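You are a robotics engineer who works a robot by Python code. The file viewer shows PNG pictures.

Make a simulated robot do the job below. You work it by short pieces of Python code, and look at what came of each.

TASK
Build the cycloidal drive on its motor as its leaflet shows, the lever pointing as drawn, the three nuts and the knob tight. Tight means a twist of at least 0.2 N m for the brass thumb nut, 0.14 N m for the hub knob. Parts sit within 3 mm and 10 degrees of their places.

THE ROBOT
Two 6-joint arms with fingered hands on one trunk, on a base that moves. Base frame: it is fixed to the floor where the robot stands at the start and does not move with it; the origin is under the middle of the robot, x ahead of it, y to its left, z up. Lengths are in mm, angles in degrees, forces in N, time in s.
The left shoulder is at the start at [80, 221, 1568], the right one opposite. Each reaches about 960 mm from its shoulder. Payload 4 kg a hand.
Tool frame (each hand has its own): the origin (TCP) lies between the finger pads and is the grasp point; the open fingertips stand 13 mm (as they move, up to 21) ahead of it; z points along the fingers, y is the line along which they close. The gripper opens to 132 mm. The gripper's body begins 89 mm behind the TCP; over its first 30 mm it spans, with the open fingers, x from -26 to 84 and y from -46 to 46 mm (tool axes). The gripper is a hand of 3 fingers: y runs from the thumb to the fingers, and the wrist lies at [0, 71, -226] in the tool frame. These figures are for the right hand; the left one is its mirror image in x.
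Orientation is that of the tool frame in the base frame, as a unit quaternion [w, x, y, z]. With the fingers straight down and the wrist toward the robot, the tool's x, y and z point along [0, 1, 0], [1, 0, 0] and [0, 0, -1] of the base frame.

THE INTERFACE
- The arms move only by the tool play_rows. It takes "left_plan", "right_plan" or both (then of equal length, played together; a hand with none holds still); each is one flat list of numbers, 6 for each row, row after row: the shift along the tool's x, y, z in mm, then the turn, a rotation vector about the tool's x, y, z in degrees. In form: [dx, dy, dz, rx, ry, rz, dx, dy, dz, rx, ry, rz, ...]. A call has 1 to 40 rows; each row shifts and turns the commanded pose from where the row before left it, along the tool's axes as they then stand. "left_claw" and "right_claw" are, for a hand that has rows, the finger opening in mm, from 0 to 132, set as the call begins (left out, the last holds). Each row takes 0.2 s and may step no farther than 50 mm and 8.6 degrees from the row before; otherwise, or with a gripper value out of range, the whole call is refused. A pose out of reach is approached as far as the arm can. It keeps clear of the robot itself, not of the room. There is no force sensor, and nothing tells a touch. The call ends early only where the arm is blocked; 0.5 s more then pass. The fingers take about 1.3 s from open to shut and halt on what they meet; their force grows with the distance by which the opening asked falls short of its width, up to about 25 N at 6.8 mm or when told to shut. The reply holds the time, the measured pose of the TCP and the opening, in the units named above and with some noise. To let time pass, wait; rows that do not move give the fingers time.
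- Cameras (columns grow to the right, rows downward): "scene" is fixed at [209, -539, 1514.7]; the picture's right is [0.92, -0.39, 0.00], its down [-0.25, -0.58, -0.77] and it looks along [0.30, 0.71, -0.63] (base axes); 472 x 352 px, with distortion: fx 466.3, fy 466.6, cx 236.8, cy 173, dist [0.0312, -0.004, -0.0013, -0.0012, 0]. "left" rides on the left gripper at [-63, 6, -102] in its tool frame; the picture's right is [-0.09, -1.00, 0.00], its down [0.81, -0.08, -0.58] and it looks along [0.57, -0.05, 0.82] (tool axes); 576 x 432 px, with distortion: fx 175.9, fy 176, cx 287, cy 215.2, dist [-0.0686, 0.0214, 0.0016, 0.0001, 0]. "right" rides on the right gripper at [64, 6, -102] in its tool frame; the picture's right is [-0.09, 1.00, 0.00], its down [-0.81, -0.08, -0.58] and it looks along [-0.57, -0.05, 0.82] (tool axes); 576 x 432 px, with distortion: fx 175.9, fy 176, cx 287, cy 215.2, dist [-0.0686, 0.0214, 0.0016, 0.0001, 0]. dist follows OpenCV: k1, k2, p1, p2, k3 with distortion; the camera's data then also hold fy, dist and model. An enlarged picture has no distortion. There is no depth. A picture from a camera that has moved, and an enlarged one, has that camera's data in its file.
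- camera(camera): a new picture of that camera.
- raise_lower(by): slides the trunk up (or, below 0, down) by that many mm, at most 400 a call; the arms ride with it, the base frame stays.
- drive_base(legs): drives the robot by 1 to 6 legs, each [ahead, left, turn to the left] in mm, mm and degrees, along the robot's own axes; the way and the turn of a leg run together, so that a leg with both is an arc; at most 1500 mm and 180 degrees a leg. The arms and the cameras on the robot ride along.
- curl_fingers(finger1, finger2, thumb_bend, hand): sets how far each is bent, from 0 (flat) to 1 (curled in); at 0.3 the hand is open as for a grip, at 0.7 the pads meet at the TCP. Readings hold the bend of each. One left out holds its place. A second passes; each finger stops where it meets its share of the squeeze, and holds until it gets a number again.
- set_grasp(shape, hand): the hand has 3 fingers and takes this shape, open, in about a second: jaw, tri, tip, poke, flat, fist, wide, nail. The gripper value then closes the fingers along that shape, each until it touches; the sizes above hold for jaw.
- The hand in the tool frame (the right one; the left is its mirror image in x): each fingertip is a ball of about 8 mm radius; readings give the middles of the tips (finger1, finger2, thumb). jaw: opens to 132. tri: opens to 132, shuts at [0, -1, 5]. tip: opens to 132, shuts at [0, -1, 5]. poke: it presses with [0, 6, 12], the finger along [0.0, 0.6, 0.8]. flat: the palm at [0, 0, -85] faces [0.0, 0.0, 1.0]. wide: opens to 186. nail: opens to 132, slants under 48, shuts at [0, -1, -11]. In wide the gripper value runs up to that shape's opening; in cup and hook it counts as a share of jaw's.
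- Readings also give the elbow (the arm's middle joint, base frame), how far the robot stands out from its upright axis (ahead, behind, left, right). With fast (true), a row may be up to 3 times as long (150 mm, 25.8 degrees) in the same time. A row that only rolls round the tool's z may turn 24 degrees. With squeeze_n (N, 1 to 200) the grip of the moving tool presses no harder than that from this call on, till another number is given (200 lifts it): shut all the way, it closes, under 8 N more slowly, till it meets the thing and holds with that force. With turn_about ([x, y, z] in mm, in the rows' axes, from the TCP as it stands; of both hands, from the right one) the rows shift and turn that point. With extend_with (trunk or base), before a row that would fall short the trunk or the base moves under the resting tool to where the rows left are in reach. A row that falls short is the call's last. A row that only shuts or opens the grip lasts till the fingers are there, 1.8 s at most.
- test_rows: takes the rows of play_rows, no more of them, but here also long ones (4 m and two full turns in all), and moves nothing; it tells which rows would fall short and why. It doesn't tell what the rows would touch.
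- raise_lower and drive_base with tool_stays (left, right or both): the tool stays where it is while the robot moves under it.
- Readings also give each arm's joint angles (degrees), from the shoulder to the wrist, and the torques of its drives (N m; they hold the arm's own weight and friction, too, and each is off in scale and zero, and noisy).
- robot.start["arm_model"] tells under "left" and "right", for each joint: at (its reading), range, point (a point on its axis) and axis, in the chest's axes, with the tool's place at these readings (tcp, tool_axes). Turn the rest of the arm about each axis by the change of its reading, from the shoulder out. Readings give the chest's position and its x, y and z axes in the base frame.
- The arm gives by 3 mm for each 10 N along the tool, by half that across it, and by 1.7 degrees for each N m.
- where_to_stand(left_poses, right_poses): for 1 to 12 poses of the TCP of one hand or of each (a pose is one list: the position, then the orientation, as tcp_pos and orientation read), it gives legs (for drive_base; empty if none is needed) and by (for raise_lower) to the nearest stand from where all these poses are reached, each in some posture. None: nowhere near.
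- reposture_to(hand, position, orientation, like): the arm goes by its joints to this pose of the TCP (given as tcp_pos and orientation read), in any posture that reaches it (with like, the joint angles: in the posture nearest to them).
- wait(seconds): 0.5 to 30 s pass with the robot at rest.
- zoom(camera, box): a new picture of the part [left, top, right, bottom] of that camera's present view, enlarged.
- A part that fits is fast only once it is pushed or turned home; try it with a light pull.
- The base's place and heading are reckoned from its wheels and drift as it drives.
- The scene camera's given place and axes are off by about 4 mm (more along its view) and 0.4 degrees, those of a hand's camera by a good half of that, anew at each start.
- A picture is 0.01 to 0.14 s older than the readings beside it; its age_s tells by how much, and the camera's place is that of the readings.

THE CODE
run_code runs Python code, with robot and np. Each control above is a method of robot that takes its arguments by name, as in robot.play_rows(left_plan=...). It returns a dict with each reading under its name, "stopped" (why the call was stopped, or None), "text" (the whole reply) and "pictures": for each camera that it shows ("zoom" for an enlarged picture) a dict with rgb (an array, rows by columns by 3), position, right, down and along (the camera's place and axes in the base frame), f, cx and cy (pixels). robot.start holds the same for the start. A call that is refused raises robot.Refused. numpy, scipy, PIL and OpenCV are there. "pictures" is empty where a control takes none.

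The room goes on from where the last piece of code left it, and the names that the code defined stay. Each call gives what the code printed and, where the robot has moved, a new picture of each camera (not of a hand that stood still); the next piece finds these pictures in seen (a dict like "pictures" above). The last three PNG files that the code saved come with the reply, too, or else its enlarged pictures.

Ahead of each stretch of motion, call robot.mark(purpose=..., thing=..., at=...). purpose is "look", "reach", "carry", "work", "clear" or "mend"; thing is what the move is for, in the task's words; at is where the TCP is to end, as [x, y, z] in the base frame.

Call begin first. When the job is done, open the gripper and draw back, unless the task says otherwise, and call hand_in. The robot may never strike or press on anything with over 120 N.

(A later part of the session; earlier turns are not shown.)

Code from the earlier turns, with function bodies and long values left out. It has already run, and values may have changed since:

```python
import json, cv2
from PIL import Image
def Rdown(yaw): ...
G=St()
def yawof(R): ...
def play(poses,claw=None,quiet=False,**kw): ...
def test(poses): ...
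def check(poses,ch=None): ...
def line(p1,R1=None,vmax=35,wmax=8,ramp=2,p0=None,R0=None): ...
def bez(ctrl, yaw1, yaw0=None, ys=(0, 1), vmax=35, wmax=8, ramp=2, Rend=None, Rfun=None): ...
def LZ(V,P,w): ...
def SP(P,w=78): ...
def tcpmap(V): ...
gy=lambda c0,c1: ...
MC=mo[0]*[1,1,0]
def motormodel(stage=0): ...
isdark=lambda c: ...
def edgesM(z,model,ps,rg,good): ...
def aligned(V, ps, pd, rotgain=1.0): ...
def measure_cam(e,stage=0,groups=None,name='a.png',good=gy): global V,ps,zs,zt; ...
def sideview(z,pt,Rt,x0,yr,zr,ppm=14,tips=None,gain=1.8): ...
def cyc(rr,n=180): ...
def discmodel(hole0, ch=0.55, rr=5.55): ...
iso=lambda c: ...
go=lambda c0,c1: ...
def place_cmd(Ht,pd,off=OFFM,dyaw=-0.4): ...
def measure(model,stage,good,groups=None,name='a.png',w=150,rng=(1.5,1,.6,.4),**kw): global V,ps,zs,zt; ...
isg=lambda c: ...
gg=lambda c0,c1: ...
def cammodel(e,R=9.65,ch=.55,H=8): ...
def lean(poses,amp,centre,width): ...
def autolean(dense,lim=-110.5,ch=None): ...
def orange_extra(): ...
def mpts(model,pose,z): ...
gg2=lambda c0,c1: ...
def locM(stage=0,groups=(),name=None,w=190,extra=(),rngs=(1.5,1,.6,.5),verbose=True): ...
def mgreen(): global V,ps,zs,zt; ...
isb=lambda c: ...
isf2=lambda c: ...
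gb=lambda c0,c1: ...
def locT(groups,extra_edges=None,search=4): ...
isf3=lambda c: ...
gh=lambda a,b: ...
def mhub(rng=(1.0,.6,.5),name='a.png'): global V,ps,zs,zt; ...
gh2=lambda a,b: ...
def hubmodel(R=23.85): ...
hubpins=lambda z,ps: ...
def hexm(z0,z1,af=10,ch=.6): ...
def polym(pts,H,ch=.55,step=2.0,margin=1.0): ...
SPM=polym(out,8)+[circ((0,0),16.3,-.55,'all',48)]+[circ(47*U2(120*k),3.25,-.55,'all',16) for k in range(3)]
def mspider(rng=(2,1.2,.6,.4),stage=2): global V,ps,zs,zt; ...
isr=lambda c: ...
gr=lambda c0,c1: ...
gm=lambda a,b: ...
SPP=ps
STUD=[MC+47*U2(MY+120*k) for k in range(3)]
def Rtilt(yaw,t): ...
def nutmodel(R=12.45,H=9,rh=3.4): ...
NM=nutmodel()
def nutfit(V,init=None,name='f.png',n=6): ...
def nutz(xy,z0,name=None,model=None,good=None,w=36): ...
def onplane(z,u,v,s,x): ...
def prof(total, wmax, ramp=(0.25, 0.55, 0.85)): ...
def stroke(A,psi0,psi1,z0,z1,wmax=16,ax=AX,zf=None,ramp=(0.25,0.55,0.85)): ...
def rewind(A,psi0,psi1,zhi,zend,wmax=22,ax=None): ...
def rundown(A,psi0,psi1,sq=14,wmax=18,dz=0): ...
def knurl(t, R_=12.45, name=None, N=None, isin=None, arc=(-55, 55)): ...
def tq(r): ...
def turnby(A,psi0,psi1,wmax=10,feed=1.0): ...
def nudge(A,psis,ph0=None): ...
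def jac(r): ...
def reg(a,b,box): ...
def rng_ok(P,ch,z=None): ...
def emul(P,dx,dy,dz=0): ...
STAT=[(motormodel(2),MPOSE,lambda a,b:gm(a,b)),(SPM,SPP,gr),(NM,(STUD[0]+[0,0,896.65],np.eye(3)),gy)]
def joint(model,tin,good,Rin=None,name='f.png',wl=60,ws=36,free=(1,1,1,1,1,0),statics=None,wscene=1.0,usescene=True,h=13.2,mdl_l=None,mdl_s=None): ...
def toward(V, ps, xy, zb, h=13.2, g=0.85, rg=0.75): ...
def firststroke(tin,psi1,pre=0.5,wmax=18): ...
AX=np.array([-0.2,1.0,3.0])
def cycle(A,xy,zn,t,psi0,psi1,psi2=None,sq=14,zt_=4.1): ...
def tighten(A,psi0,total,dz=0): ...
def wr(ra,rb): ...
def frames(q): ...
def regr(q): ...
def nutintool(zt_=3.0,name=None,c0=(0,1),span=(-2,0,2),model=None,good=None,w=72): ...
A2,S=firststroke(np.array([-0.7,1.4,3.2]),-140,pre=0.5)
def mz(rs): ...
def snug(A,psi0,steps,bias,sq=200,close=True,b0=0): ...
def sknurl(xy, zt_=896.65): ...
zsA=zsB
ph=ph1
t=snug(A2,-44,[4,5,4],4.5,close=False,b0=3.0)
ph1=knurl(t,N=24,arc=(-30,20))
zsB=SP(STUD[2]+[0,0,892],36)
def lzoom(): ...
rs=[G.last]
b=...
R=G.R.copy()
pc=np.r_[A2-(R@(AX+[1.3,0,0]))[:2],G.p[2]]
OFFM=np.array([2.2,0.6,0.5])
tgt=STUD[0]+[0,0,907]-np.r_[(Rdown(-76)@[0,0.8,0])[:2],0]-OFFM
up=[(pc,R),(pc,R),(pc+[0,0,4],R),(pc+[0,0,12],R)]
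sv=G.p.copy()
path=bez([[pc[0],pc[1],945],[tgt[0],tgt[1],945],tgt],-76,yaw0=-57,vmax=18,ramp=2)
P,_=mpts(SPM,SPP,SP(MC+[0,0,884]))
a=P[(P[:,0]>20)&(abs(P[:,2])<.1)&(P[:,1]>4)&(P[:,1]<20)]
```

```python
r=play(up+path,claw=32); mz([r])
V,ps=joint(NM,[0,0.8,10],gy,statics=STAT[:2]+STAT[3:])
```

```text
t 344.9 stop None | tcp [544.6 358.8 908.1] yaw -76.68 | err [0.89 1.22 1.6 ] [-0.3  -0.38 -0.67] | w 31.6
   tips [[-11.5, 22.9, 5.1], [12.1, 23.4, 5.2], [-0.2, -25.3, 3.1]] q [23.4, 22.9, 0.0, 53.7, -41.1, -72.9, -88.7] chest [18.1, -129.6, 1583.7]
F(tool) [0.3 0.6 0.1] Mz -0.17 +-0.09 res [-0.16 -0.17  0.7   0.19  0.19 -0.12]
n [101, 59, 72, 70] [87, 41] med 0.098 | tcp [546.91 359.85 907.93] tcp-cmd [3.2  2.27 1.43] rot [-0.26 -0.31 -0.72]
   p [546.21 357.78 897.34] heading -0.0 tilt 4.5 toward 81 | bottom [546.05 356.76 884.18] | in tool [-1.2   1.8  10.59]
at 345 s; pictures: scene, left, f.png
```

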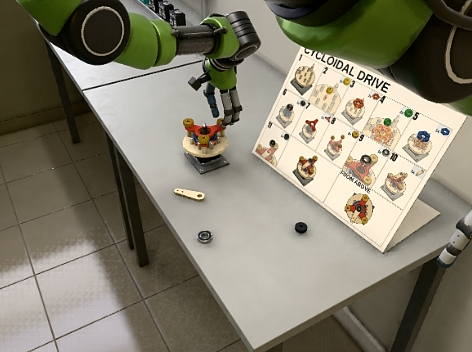

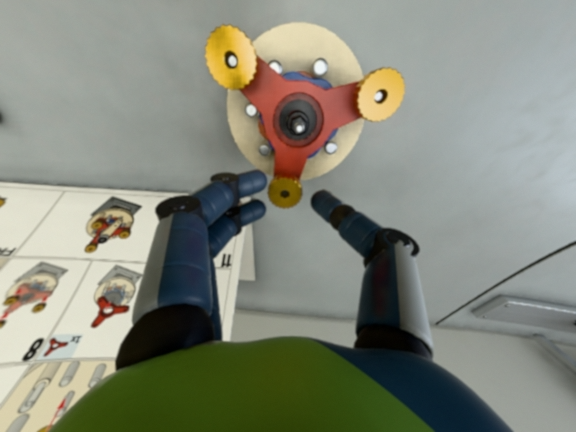

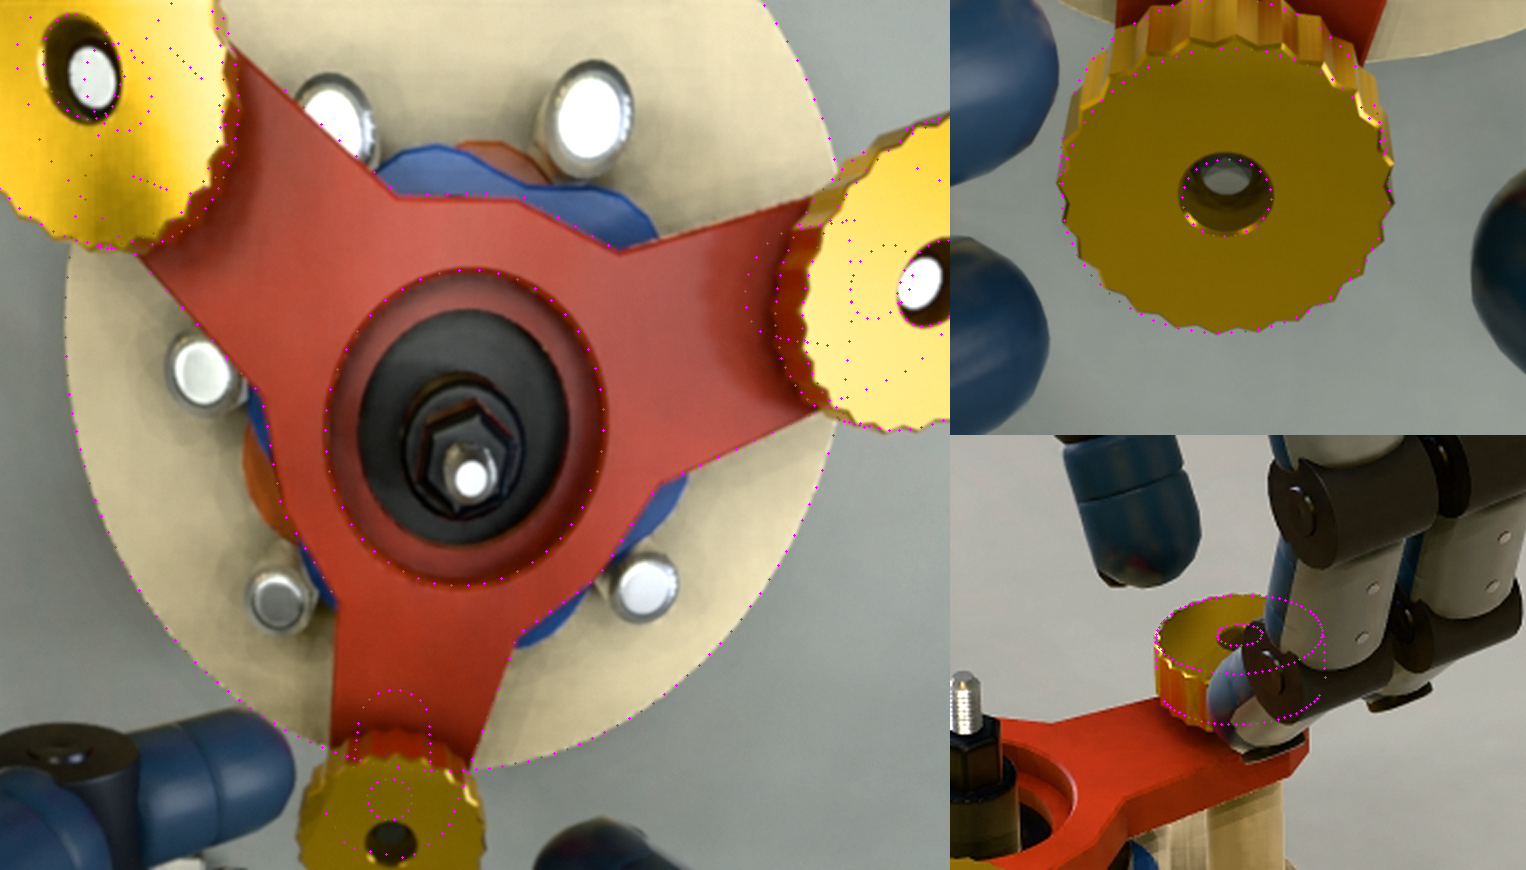

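```python
def tin_of(V,P): pt,Rt=tcpmap(V); return Rt.T@(np.array(P)-pt)
t=tin_of(V,STUD[0]+[0,0,896.62]); print(t)
r=play(line(G.p+G.R@(t-[0.2,0.7,2.0]),vmax=4,ramp=1))
V,_=joint(None,None,gy); t=tin_of(V,STUD[0]+[0,0,896.62]); print(t); t=nutintool(2); ph=knurl(t,N=24); mz([r])
```

```text
[-1.4   2.13 11.32]
t 346.0 stop None | tcp [544.4 355.  899.8] yaw -76.68 | err [ 1.89 -0.8   2.62] [-0.3  -0.38 -0.67] | w 31.6
   tips [[-11.5, 22.9, 5.1], [12.1, 23.4, 5.2], [-0.2, -25.3, 3.1]] q [23.0, 23.2, 0.0, 51.5, -41.5, -71.7, -87.0] chest [18.4, -129.6, 1583.7]
Traceback (most recent call last):
  File "code190", line 4, in <module>
    V,_=joint(None,None,gy); t=tin_of(V,STUD[0]+[0,0,896.62]); print(t); t=nutintool(2); ph=knurl(t,N=24); mz([r])
        ~~~~~^^^^^^^^^^^^^^
  File "code155", line 39, in joint
    s=least_squares(f,x[fr]);x[fr]=s.x
  File "code155", line 35, in f
    pp=part(xx)
  File "code155", line 24, in part
    return pt+Rt@(np.array(tin)+x[6:9]),Rot.from_rotvec(np.radians(x[9:])).as_matrix()@Rin
                  ~~~~~~~~~~~~~^~~~~~~
TypeError: unsupported operand type(s) for +: 'NoneType' and 'float'
at 346 s; pictures: scene, left, 1040_zoom.png
```

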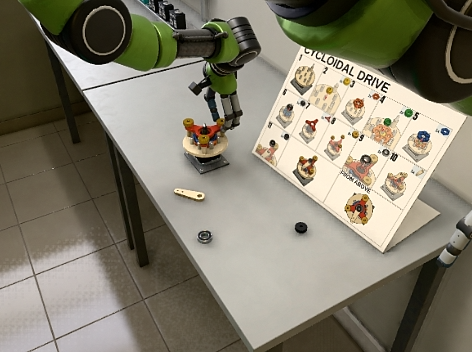

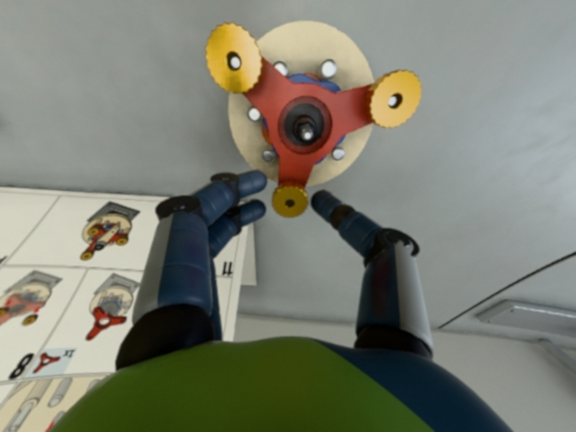

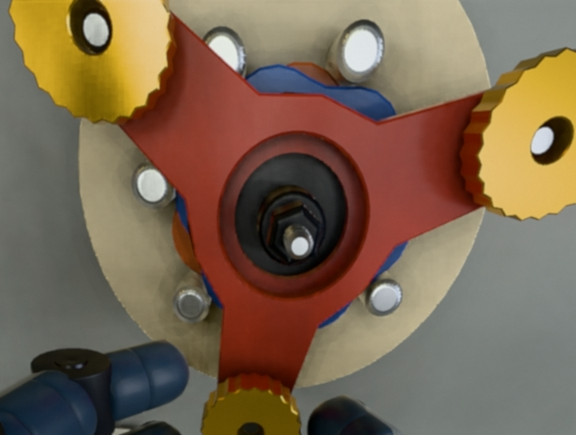

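```python
V,_=joint(None,[0,0,0],gy,name=None); t=tin_of(V,STUD[0]+[0,0,896.62]); print(t); t2=nutintool(2,name='g.png'); ph=knurl(t2,N=24); mz([r])
```

```text
n [83, 58, 64, 75, 61] [] med 0.101 | tcp [546.27 355.64 898.26] tcp-cmd [ 3.76 -0.16  1.08] rot [-0.2  -0.35 -0.79]
[ 0.23 -1.77  1.63]
part in tool [ 0.13 -1.88  1.33] score 31.0
teeth 24 amp 0.27 phase -1.30
F(tool) [ 0.9 -0.6  0.8] Mz 0.05 +-0.09 res [ 0.22 -0.12  0.62 -0.05  0.16  0.12]
at 346 s; pictures: g.png
```

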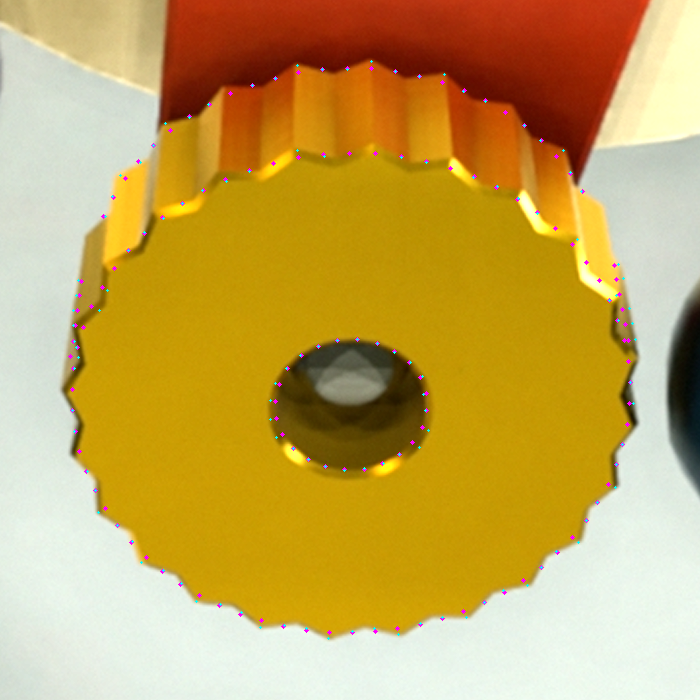

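```python
robot.mark(purpose='work',thing='brass thumb nut',at=[546,357.4,899])
p=G.p+G.R@[0,-1.9,-0.2]
r=play([(p,G.R.copy())]*4,claw=0,squeeze_n=200); mz([r]); t=nutintool(2,name='g.png'); ph=knurl(t,N=24,arc=(-30,20)); print(tq(r))
```

```text
t 347.4 stop None | tcp [543.2 358.2 897.5] yaw -76.67 | err [1.15 0.56 0.12] [-0.19 -0.37 -0.67] | w 18.1
   tips [[-12.4, 15.7, 4.9], [12.1, 16.2, 5.3], [0.1, -16.9, 3.5]] q [23.3, 23.2, 0.0, 51.4, -41.4, -71.5, -87.2] chest [18.1, -129.2, 1583.4]
F(tool) [ 0.3  1.4 -2.7] Mz -0.02 +-0.09 res [-0.23  1.58  1.15  0.26  0.1  -0.02]
part in tool [0.65 0.87 0.82] score 23.8
teeth 24 amp 0.26 phase -1.72
tq [-0.15, 0.1, -0.31] yawerr -0.67
at 347 s; pictures: scene, left, g.png
```

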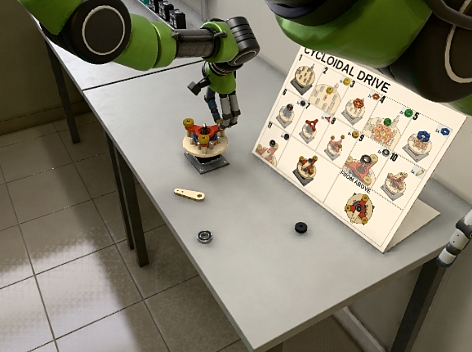

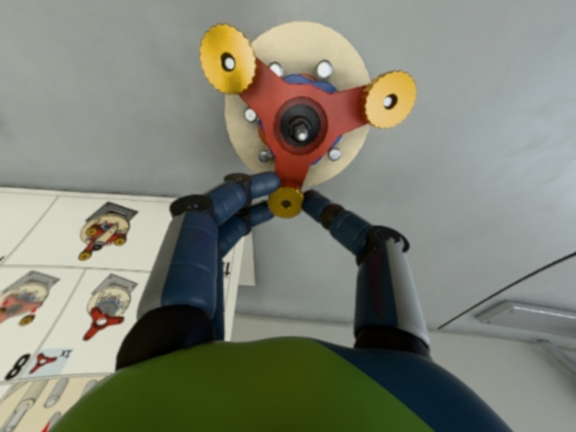

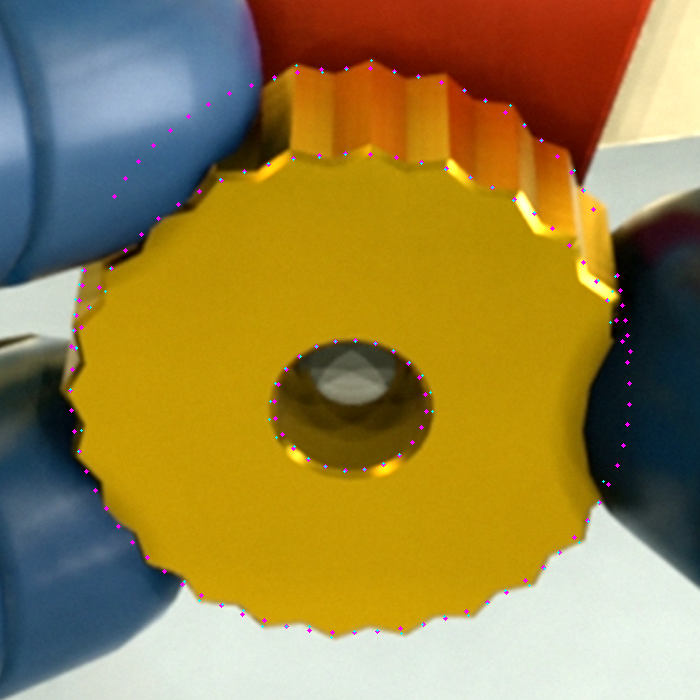

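```python
for l in G.log:
    q=l['r']
    if q['t']>113 and q['left_width']<23:
        tp=np.array(q['left_fingertips']); print('%.0f'%q['t'],'w',q['left_width'],'bend',q['left_bend'],'gap %.1f'%(tp[:2,1].mean()-tp[2,1]-16),'z',tp[:,2])
print(G.last['text'][:700])
```

```text
116 w 19.0 bend [0.65, 0.65, 0.64] gap 19.0 z [4.9 5.1 3.7]
119 w 19.5 bend [0.65, 0.65, 0.64] gap 17.0 z [4.9 5.1 3.1]
120 w 19.5 bend [0.65, 0.65, 0.64] gap 17.0 z [4.9 5.1 3.1]
122 w 19.5 bend [0.65, 0.65, 0.65] gap 17.0 z [4.9 5.1 3.1]
122 w 19.5 bend [0.65, 0.65, 0.64] gap 17.0 z [4.9 5.1 3.1]
123 w 19.4 bend [0.65, 0.65, 0.64] gap 17.0 z [4.9 5.1 3.1]
124 w 18.7 bend [0.65, 0.65, 0.64] gap 17.0 z [4.6 5.8 3.7]
127 w 18.8 bend [0.66, 0.66, 0.64] gap 16.6 z [4.6 3.6 3.7]
130 w 18.3 bend [0.66, 0.66, 0.64] gap 16.6 z [4.6 3.6 3.7]
141 w 19.7 bend [0.65, 0.66, 0.64] gap 15.8 z [5.3 3.6 2.7]
152 w 19.8 bend [0.65, 0.65, 0.64] gap 16.7 z [3.7 4.9 3. ]
162 w 18.2 bend [0.66, 0.66, 0.64] gap 15.7 z [4.4 5.1 2.9]
165 w 18.0 bend [0.66, 0.66, 0.64] gap 15.7 z [4.4 5.1 2.9]
166 w 18.3 bend [0.66, 0.66, 0.64] gap 15.3 z [3.5 5.1 2.9]
168 w 18.3 bend [0.67, 0.66, 0.64] gap 15.3 z [3.5 5.1 2.9]
176 w 18.9 bend [0.66, 0.66, 0.65] gap 15.6 z [4.3 4.4 2.8]
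178 w 18.5 bend [0.66, 0.66, 0.65] gap 15.6 z [4.3 4.4 2.8]
180 w 19.0 bend [0.65, 0.66, 0.65] gap 15.1 z [4.3 4.  2.8]
181 w 19.0 bend [0.65, 0.66, 0.64] gap 17.0 z [4.3 4.  3.3]
182 w 18.7 bend [0.65, 0.67, 0.64] gap 15.8 z [5.4 3.8 2.8]
183 w 18.7 bend [0.65, 0.69, 0.65] gap 14.2 z [5.4 3.6 2.8]
188 w 19.7 bend [0.66, 0.65, 0.64] gap 15.9 z [5.6 3.9 3.4]
189 w 19.9 bend [0.66, 0.65, 0.64] gap 15.5 z [3.9 3.9 3.4]
202 w 19.3 bend [0.65, 0.64, 0.64] gap 19.9 z [4.7 5.4 4.2]
207 w 19.2 bend [0.65, 0.65, 0.65] gap 16.8 z [5.4 5.1 3.9]
208 w 19.3 bend [0.66, 0.65, 0.65] gap 16.7 z [4.4 5.1 3.9]
209 w 19.3 bend [0.66, 0.65, 0.65] gap 16.7 z [4.4 5.1 3.9]
211 w 19.3 bend [0.66, 0.65, 0.65] gap 17.9 z [4.4 3.9 3.3]
216 w 19.5 bend [0.66, 0.66, 0.64] gap 16.8 z [3.3 4.  3.3]
227 w 19.5 bend [0.66, 0.65, 0.64] gap 17.4 z [3.7 4.9 2.6]
238 w 19.1 bend [0.66, 0.65, 0.64] gap 15.8 z [4.3 4.8 3. ]
249 w 19.4 bend [0.65, 0.67, 0.64] gap 16.0 z [3.9 3.8 2.7]
259 w 19.8 bend [0.66, 0.67, 0.64] gap 16.4 z [5.1 3.7 3.3]
260 w 19.6 bend [0.65, 0.67, 0.64] gap 16.4 z [5.1 3.7 3.3]
261 w 19.6 bend [0.64, 0.68, 0.64] gap 15.5 z [5.2 4.7 3.3]
265 w 21.8 bend [0.67, 0.66, 0.63] gap 15.9 z [4.  3.5 1.6]
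266 w 20.4 bend [0.66, 0.66, 0.63] gap 15.4 z [4.8 4.5 0.8]
276 w 19.4 bend [0.64, 0.64, 0.65] gap 17.2 z [5.1 5.3 3. ]
281 w 19.0 bend [0.65, 0.65, 0.65] gap 16.2 z [5.  5.3 3. ]
282 w 19.0 bend [0.65, 0.65, 0.65] gap 16.2 z [5.  5.3 3. ]
284 w 19.0 bend [0.65, 0.65, 0.65] gap 15.6 z [5.  3.6 3. ]
290 w 18.9 bend [0.66, 0.66, 0.65] gap 16.5 z [4.2 3.6 3.8]
301 w 18.4 bend [0.65, 0.65, 0.65] gap 15.9 z [5.4 5.1 3. ]
313 w 17.3 bend [0.65, 0.65, 0.65] gap 16.8 z [5.3 5.2 4.1]
324 w 16.7 bend [0.66, 0.65, 0.65] gap 16.6 z [4.7 5.5 4.3]
334 w 16.7 bend [0.67, 0.69, 0.66] gap 10.4 z [3.5 3.  1.6]
335 w 16.3 bend [0.66, 0.7, 0.66] gap 10.6 z [4.3 3.5 1.6]
339 w 19.5 bend [0.65, 0.67, 0.64] gap 15.3 z [4.6 4.2 2.4]
340 w 18.5 bend [0.67, 0.65, 0.64] gap 15.3 z [3.7 4.4 2.4]
347 w 18.1 bend [0.66, 0.65, 0.64] gap 16.8 z [4.9 5.3 3.5]
t: 347.4
left_tcp_pos: [543.2, 358.2, 897.5]
left_orientation: [0.002, 0.993, 0.116, 0.003]
left_width: 18.1
left_shape: jaw
left_bend: [0.66, 0.65, 0.64]
left_fingertips: [[-12.4, 15.7, 4.9], [12.1, 16.2, 5.3], [0.1, -16.9, 3.5]]
left_joint angles: [23.3, 23.2, 0.0, 51.4, -41.4, -71.5, -87.2]
left_joint torques: [0.59, 12.5, -0.25, 6.74, -0.15, 0.1, -0.31]
left_elbow: [260.1, 163.2, 1251.9]
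right_tcp_pos: [679.4, -283.2, 1058.0]
right_orientation: [-0.001, 0.707, 0.707, -0.002]
right_width: 131.9
right_shape: jaw
right_bend: [0.3, 0.3, 0.3]
right_fingertips: [[12.2, 73.8, 5.6], [-12.6, 73.9, 5.6], [-0.1, -75.2, 4.2]]
right_joint angles: [-5.9, 57.5, 0.0, 16.9, 4.1, -114.2, 6.2]
right_joint
at 347 s; pictures: none, as the robot has not moved
```

```python
def overlap(name='g.png'):
    # how far the thumb reaches over the nut's rim, in the hand camera
    t=nutintool(2,name=name); return t
a=lzoom()
r=play([(G.p.copy(),G.R.copy())]*4,claw=0,squeeze_n=200); mz([r]); print(r['left_bend'])
b=lzoom(); Image.fromarray(np.hstack([a,b])).save('z.png')
```

```text
t 348.3 stop None | tcp [543.3 358.2 897.5] yaw -76.67 | err [1.25 0.56 0.12] [-0.19 -0.37 -0.67] | w 18.1
   tips [[-12.4, 15.7, 4.9], [12.1, 16.2, 5.3], [0.1, -16.9, 3.5]] q [23.3, 23.2, 0.0, 51.4, -41.4, -71.4, -87.3] chest [18.2, -129.2, 1583.4]
F(tool) [ 0.7  1.7 -1.8] Mz -0.03 +-0.09 res [-1.14  0.78  1.31  0.23  0.2   0.06]
[0.66, 0.65, 0.64]
at 348 s; pictures: scene, z.png
```

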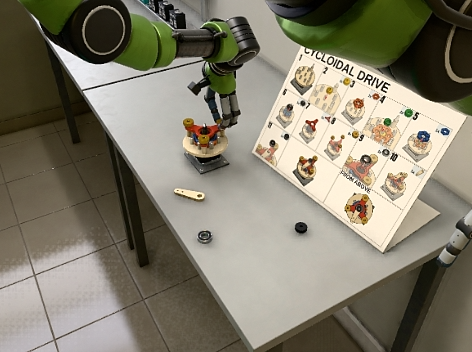

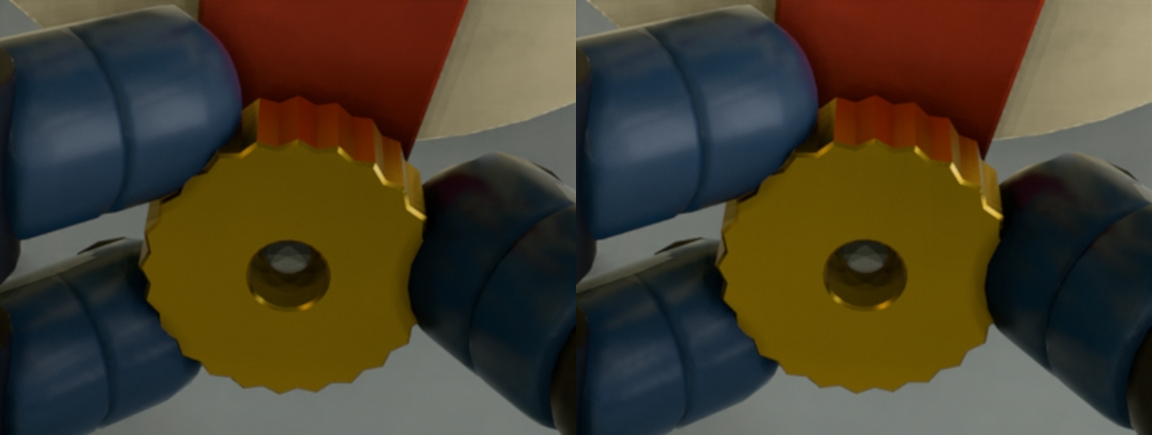

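```python
A0b=(G.p+G.R@AX)[:2]
t=snug(A0b,-76,[3,5,5],1.5,close=False); ph1=knurl(t,N=24,arc=(-30,20)); print('nut turned %.1f (mod 15) of 13'%((13+(ph1-ph))%15))
```

```text
349.3 16.7 tq [0.35, 0.48, -0.38] yawerr 0.03 [[-11.8, 10.0, 3.0], [11.5, 12.0, 3.9], [0.0, -13.4, 1.0]]
F(tool) [1.4 2.1 0.3] Mz -0.21 +-0.09 res [-0.53  0.71 -0.08  0.74  0.36 -0.09]
part in tool [0.79 1.28 1.69] score 14.2
teeth 24 amp 0.19 phase 2.85
nut turned 2.6 (mod 15) of 13
at 349 s; pictures: scene, left, g.png
```

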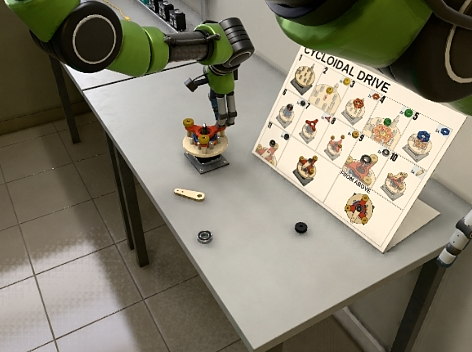

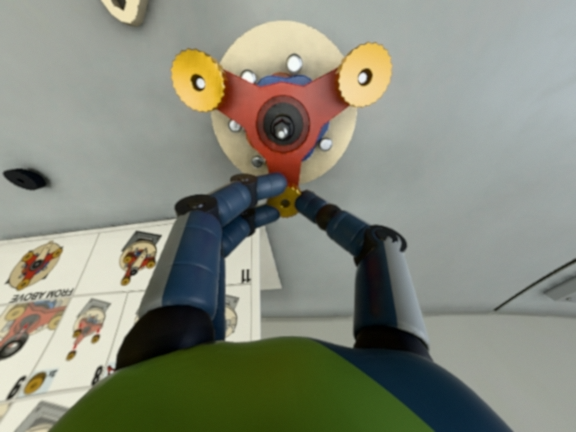

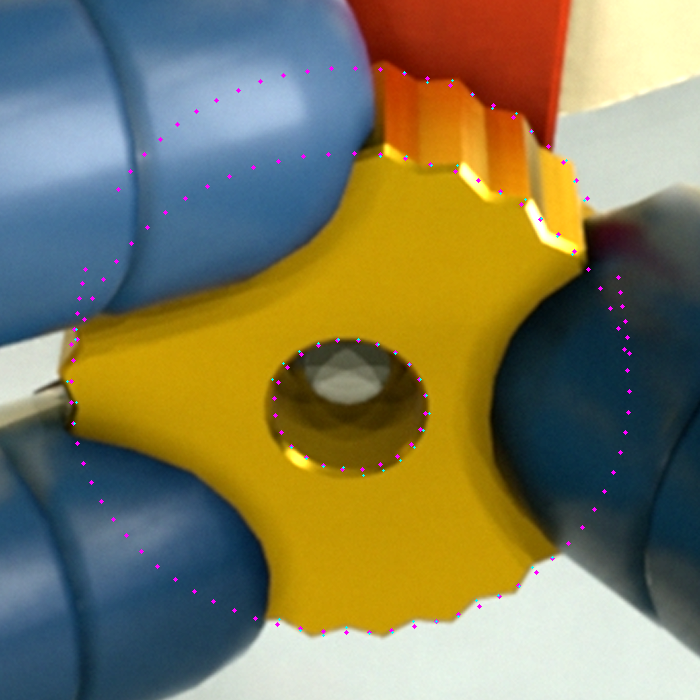

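```python
zs=SP(STUD[0]+[-3,0,890],36); Image.fromarray(zs['rgb']).resize((1180,878),Image.BICUBIC).save('zs.png')
knurl(t,N=24,arc=(-25,12)); knurl(t,N=24,arc=(-35,5)); print(G.last['left_bend'])
```

```text
teeth 24 amp 0.24 phase 3.24
teeth 24 amp 0.24 phase 2.94
[0.7, 0.68, 0.65]
at 349 s; pictures: zs.png
```

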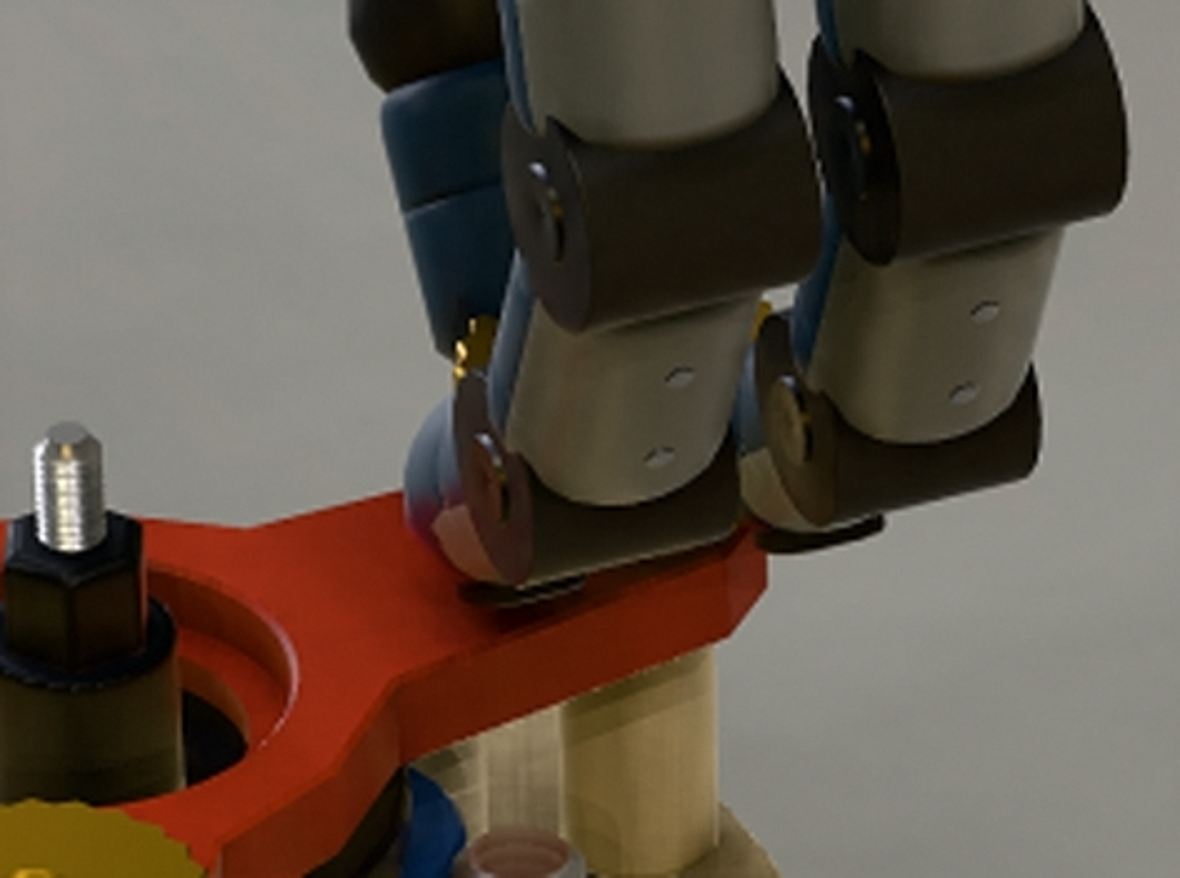

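```python
ph=3.0
t=snug(A0b,-89,[3,4,3],2.0,close=False,b0=1.5); ph1=knurl(t,N=24,arc=(-28,8)); print('nut turned %.1f (mod 15) of 10'%((10+(ph1-ph))%15))
```

```text
350.5 16.6 tq [0.21, -0.28, -0.42] yawerr -0.29 [[-11.7, 12.1, 4.1], [11.9, 11.0, 3.1], [-0.6, -13.7, 2.0]]
F(tool) [-1.3  4.5 -2.6] Mz -0.01 +-0.09 res [-1.18 -1.1  -0.03  0.57 -0.51 -0.13]
part in tool [-0.95  1.56  1.49] score 15.0
teeth 24 amp 0.29 phase -6.38
nut turned 0.6 (mod 15) of 10
at 350 s; pictures: scene, left, g.png
```

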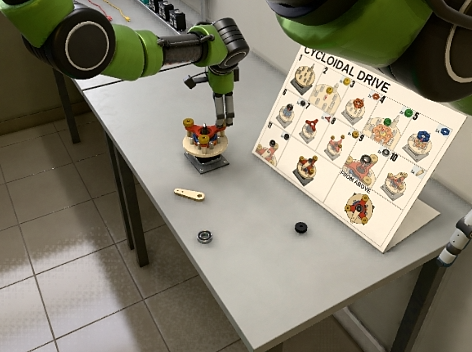

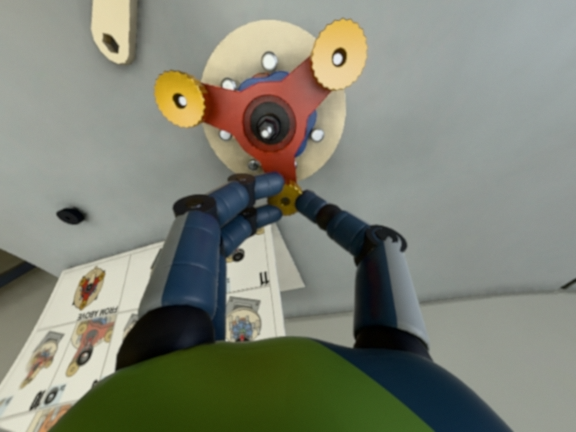

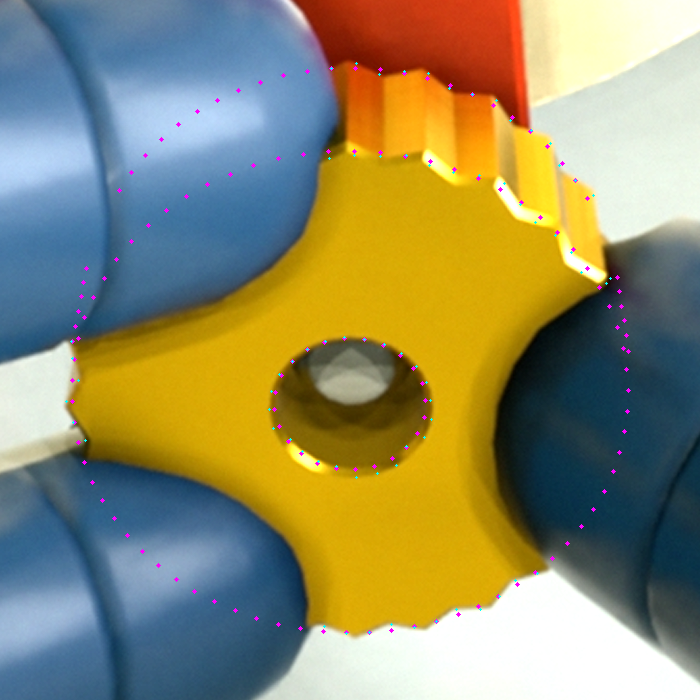

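```python
robot.mark(purpose='reach',thing='brass thumb nut',at=[471,388.6,899])
R=G.R.copy(); pc=np.r_[A0b-(R@(AX+[0.3,0,0]))[:2],G.p[2]]
OFFM=np.array([3.2,1.0,1.0])
tgt=STUD[1]+[0,0,907.5]-np.r_[(Rdown(45)@[0,0.8,0])[:2],0]-OFFM
up=[(pc,R),(pc,R),(pc+[0,0,4],R),(pc+[0,0,12],R)]
sv=G.p.copy(); G.p=up[-1][0]
path=bez([[pc[0],pc[1],945],[tgt[0]+10,tgt[1],935],[tgt[0],tgt[1],935],tgt],45,yaw0=-99,ys=(0.05,0.95),vmax=18,wmax=8.5,ramp=2); G.p=sv
print(np.array([np.r_[p,yawof(R)] for p,R in path]).round(0)); print(check(up+path)); test(up+path)
```

```text
[[541. 358. 915. -99.]
 [536. 360. 924. -95.]
 [529. 363. 929. -87.]
 [523. 366. 932. -78.]
 [517. 368. 933. -70.]
 [512. 371. 934. -61.]
 [508. 373. 934. -53.]
 [503. 374. 935. -45.]
 [499. 376. 934. -36.]
 [495. 378. 934. -28.]
 [491. 379. 934. -19.]
 [487. 381. 933. -11.]
 [484. 382. 932.  -2.]
 [480. 383. 931.   6.]
 [477. 384. 929.  15.]
 [474. 385. 927.  23.]
 [472. 386. 925.  32.]
 [469. 387. 920.  40.]
 [467. 387. 912.  45.]
 [467. 387. 906.  45.]]
24 rows; q min [  24.   17.    0.   32.  -41. -112. -110.] max [ 39.  35.   0.  64.   4. -58.   6.] jump 7.0
True
24 rows; every row is in reach
left fingertips at the last pose, as now bent (base frame): [[486.0, 387.0, 903.0], [469.0, 404.0, 904.0], [460.0, 378.0, 905.0]]
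at 350 s; pictures: scene
```

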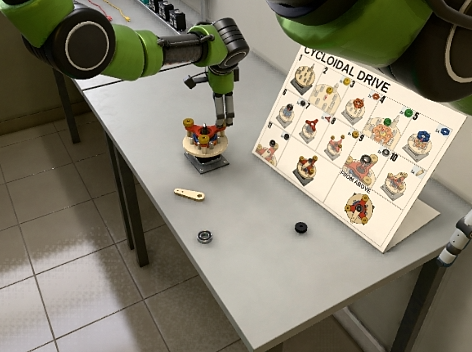

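```python
r=play(up+path,claw=32); mz([r])
V,_=joint(None,[0,0,0],gy); t=tin_of(V,STUD[1]+[0,0,896.63]); print(t)
```

```text
t 355.8 stop None | tcp [469.3 388.1 907.2] yaw 44.57 | err [2.15 1.04 0.7 ] [ 0.11 -0.04 -0.43] | w 31.5
   tips [[-12.4, 24.0, 5.5], [12.0, 22.9, 5.1], [0.0, -25.1, 3.8]] q [39.3, 33.9, 0.0, 35.1, 3.5, -108.5, 5.1] chest [19.0, -128.8, 1583.8]
F(tool) [ 0.2  0.9 -1.1] Mz 0.08 +-0.09 res [ 0.34  1.13  0.53 -0.02  0.13  0.07]
n [98, 71, 70, 79, 95] [] med 0.105 | tcp [471.47 390.71 907.12] tcp-cmd [4.32 3.66 0.62] rot [ 0.19 -0.01 -0.63]
[-1.13 -1.88 10.48]
at 356 s; pictures: scene, left, f.png
```

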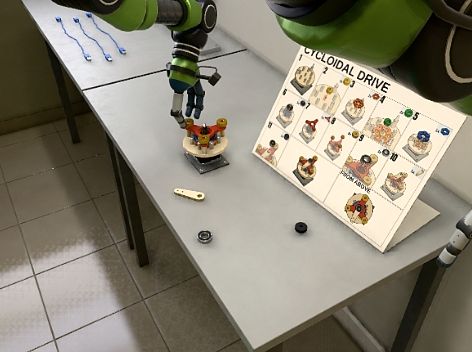

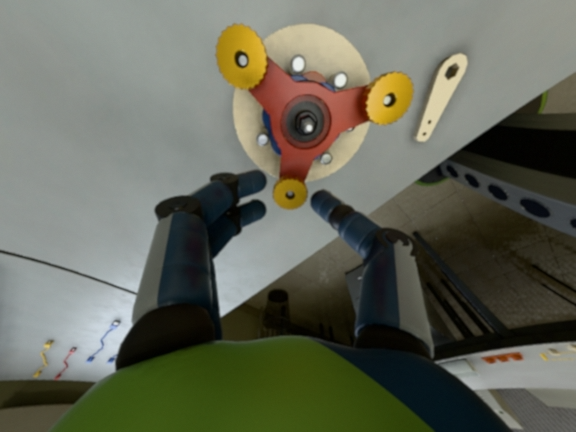

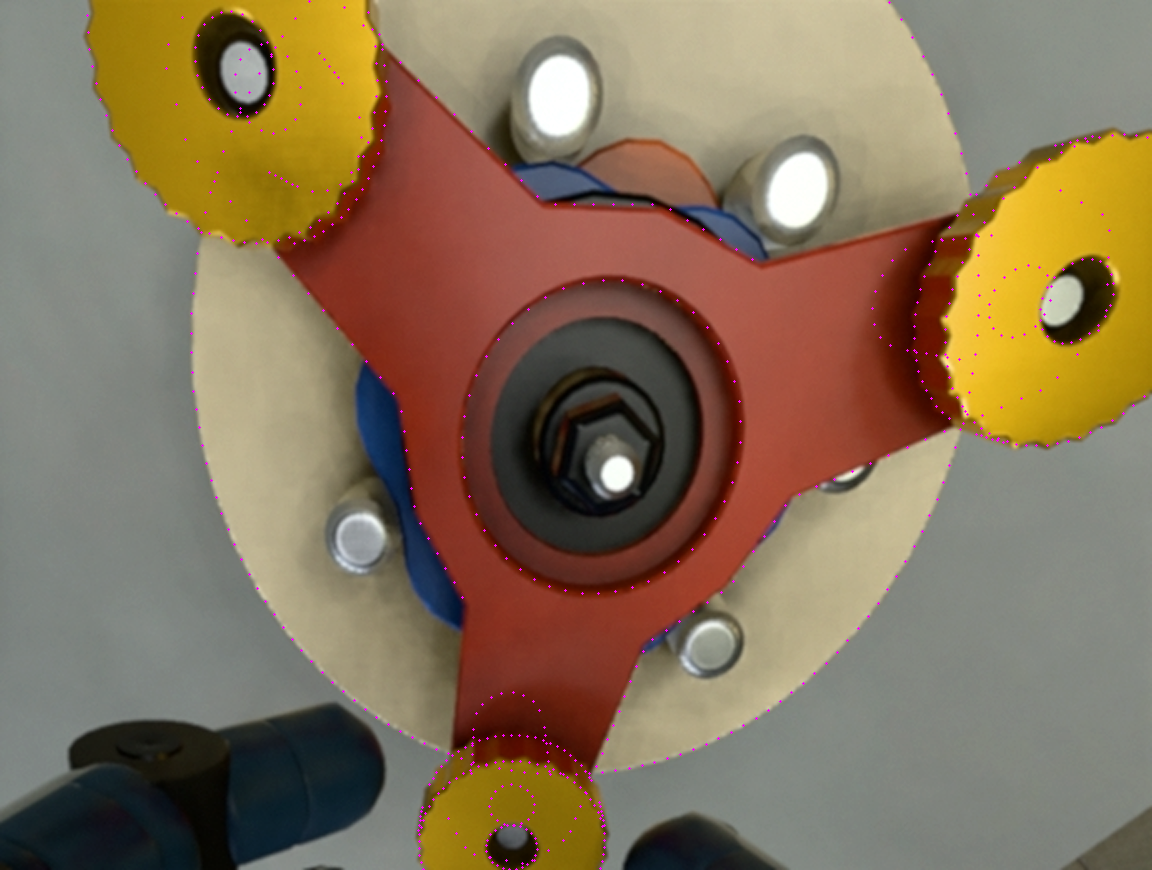

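```python
ZHEX=LZ(V,MC+[0,0,892],64); VHEX=V
Image.fromarray(np.clip(cv2.resize(ZHEX['rgb'],None,fx=2,fy=2,interpolation=cv2.INTER_CUBIC)*2.2,0,255).astype(np.uint8)).save('a.png')
d=t-[0.2,0.7,1.6]
r=play(line(G.p+G.R@(d*[.8,.8,1]),vmax=4,ramp=1))
V,_=joint(None,[0,0,0],gy,name=None); t=tin_of(V,STUD[1]+[0,0,896.63]); print(t); t2=nutintool(2); ph=knurl(t2,N=24); mz([r])
```

```text
t 356.8 stop None | tcp [468.5 387.9 898.5] yaw 44.36 | err [2.05 3.06 0.88] [ 0.02 -0.26 -0.65] | w 31.5
   tips [[-12.4, 24.0, 5.5], [12.0, 22.9, 5.1], [0.0, -25.1, 3.8]] q [39.1, 35.2, 0.0, 31.0, 3.5, -105.7, 5.0] chest [18.8, -128.9, 1583.8]
n [90, 77, 66, 61, 77] [] med 0.104 | tcp [471.32 388.33 898.23] tcp-cmd [4.87 3.49 0.61] rot [ 0.2  -0.06 -0.7 ]
[ 0.48 -0.09  1.6 ]
part in tool [ 0.21 -0.23  0.86] score 31.3
teeth 24 amp 0.26 phase 1.04
F(tool) [ 0.   1.3 -2.1] Mz -0.06 +-0.09 res [ 0.32  1.8   1.14  0.    0.14 -0.08]
at 357 s; pictures: scene, left, a.png
```

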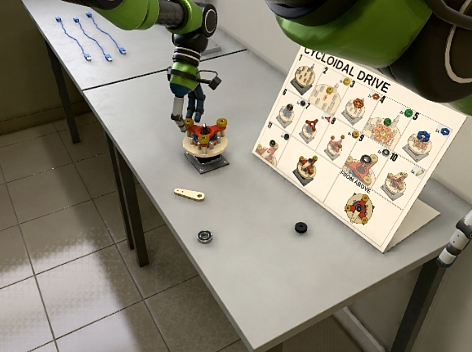

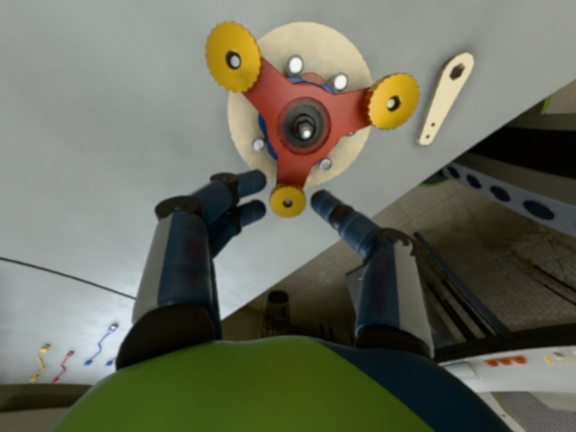

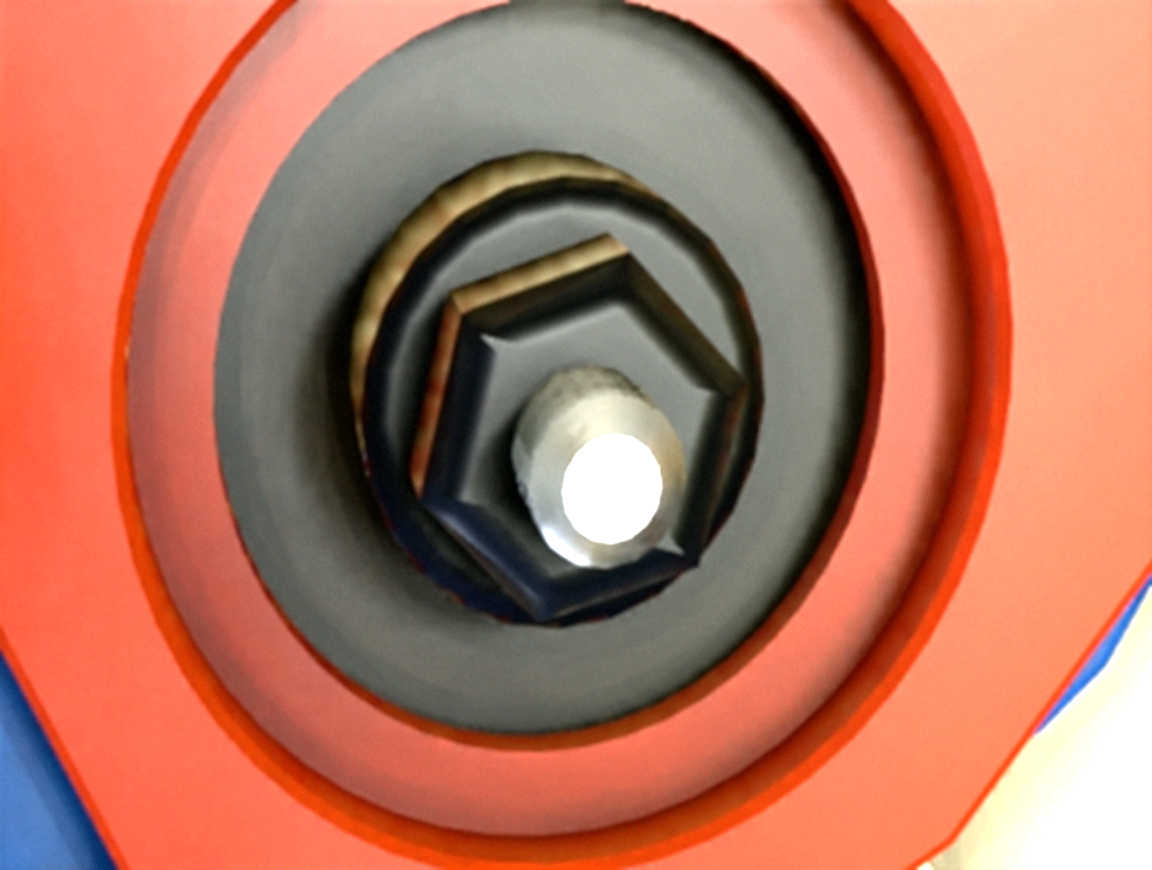

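```python
robot.mark(purpose='work',thing='brass thumb nut',at=[471,388.6,899])
G.p_=G.p.copy(); p=G.p+G.R@[0.2,-0.7,0]; A1c=(p+G.R@AX)[:2]
S=[(p,G.R.copy())]*4+[(np.r_[A1c-(Rdown(a)@(AX+[b,0,0]))[:2],p[2]],Rdown(a)) for a,b in ((42,.7),(37,1.5),(32,1.5))]
r=play(S,claw=0,squeeze_n=200); print(tq(r),r['left_bend']); mz([r]); t=nutintool(2,name='g.png'); ph1=knurl(t,N=24,arc=(-28,10)); print('nut turned %.1f (mod 15) of 13'%((13+(ph1-ph))%15))
```

```text
t 359.2 stop None | tcp [467.2 385.7 897.7] yaw 31.59 | err [0.7  2.28 0.08] [-0.04  0.16 -0.41] | w 17.5
   tips [[-12.0, 9.2, 1.9], [11.9, 14.2, 3.6], [0.7, -11.3, 1.3]] q [37.3, 35.0, 0.0, 31.1, -4.0, -106.0, -5.6] chest [16.8, -130.2, 1584.7]
tq [0.45, 0.7, -0.45] yawerr -0.41 [0.7, 0.67, 0.66]
F(tool) [-1.7  5.4  1.3] Mz -0.09 +-0.09 res [-1.53  3.2   1.13  0.39  1.27 -0.16]
part in tool [1.48 2.53 1.81] score 14.3
teeth 24 amp 0.24 phase -7.18
nut turned 4.8 (mod 15) of 13
at 359 s; pictures: scene, left, g.png
```

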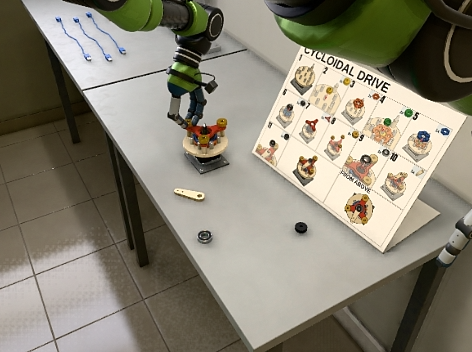

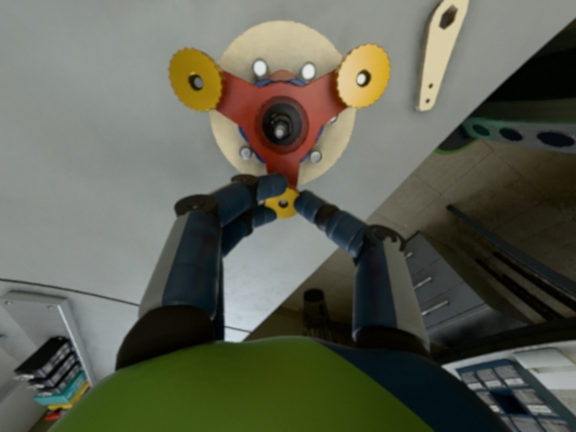

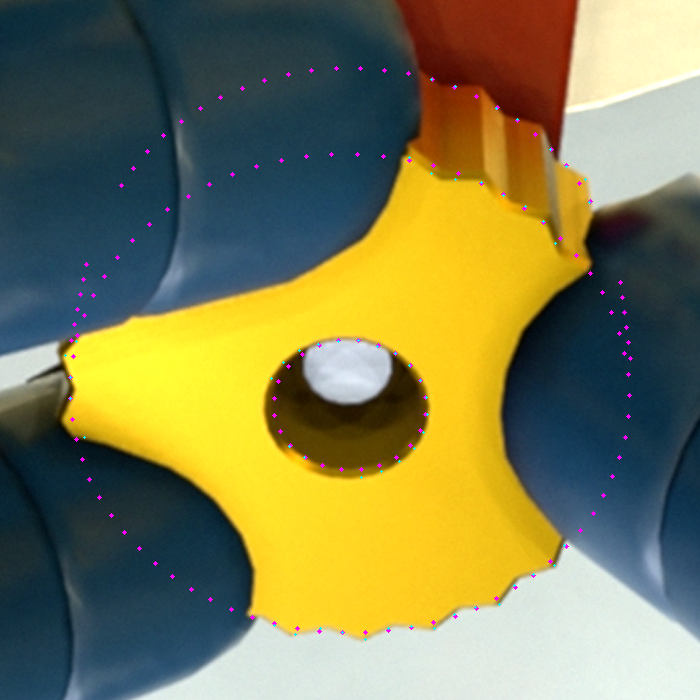

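```python
ph=ph1
t=snug(A1c,32,[3,4,3],0.3,close=False,b0=1.5); ph1=knurl(t,N=24,arc=(-28,8)); print('nut turned %.1f (mod 15) of 10'%((10+(ph1-ph))%15))
```

```text
360.2 16.9 tq [-0.14, 0.69, -0.23] yawerr 0.02 [[-12.0, 7.1, 1.8], [11.9, 14.2, 3.6], [0.7, -11.3, 1.3]]
F(tool) [1.7 5.2 0.1] Mz -0.11 +-0.09 res [ 0.04  3.41  2.6  -0.15  1.25  0.06]
part in tool [2.04 1.99 1.03] score 13.8
teeth 24 amp 0.25 phase 3.67
nut turned 5.8 (mod 15) of 10
at 360 s; pictures: scene, left, g.png
```

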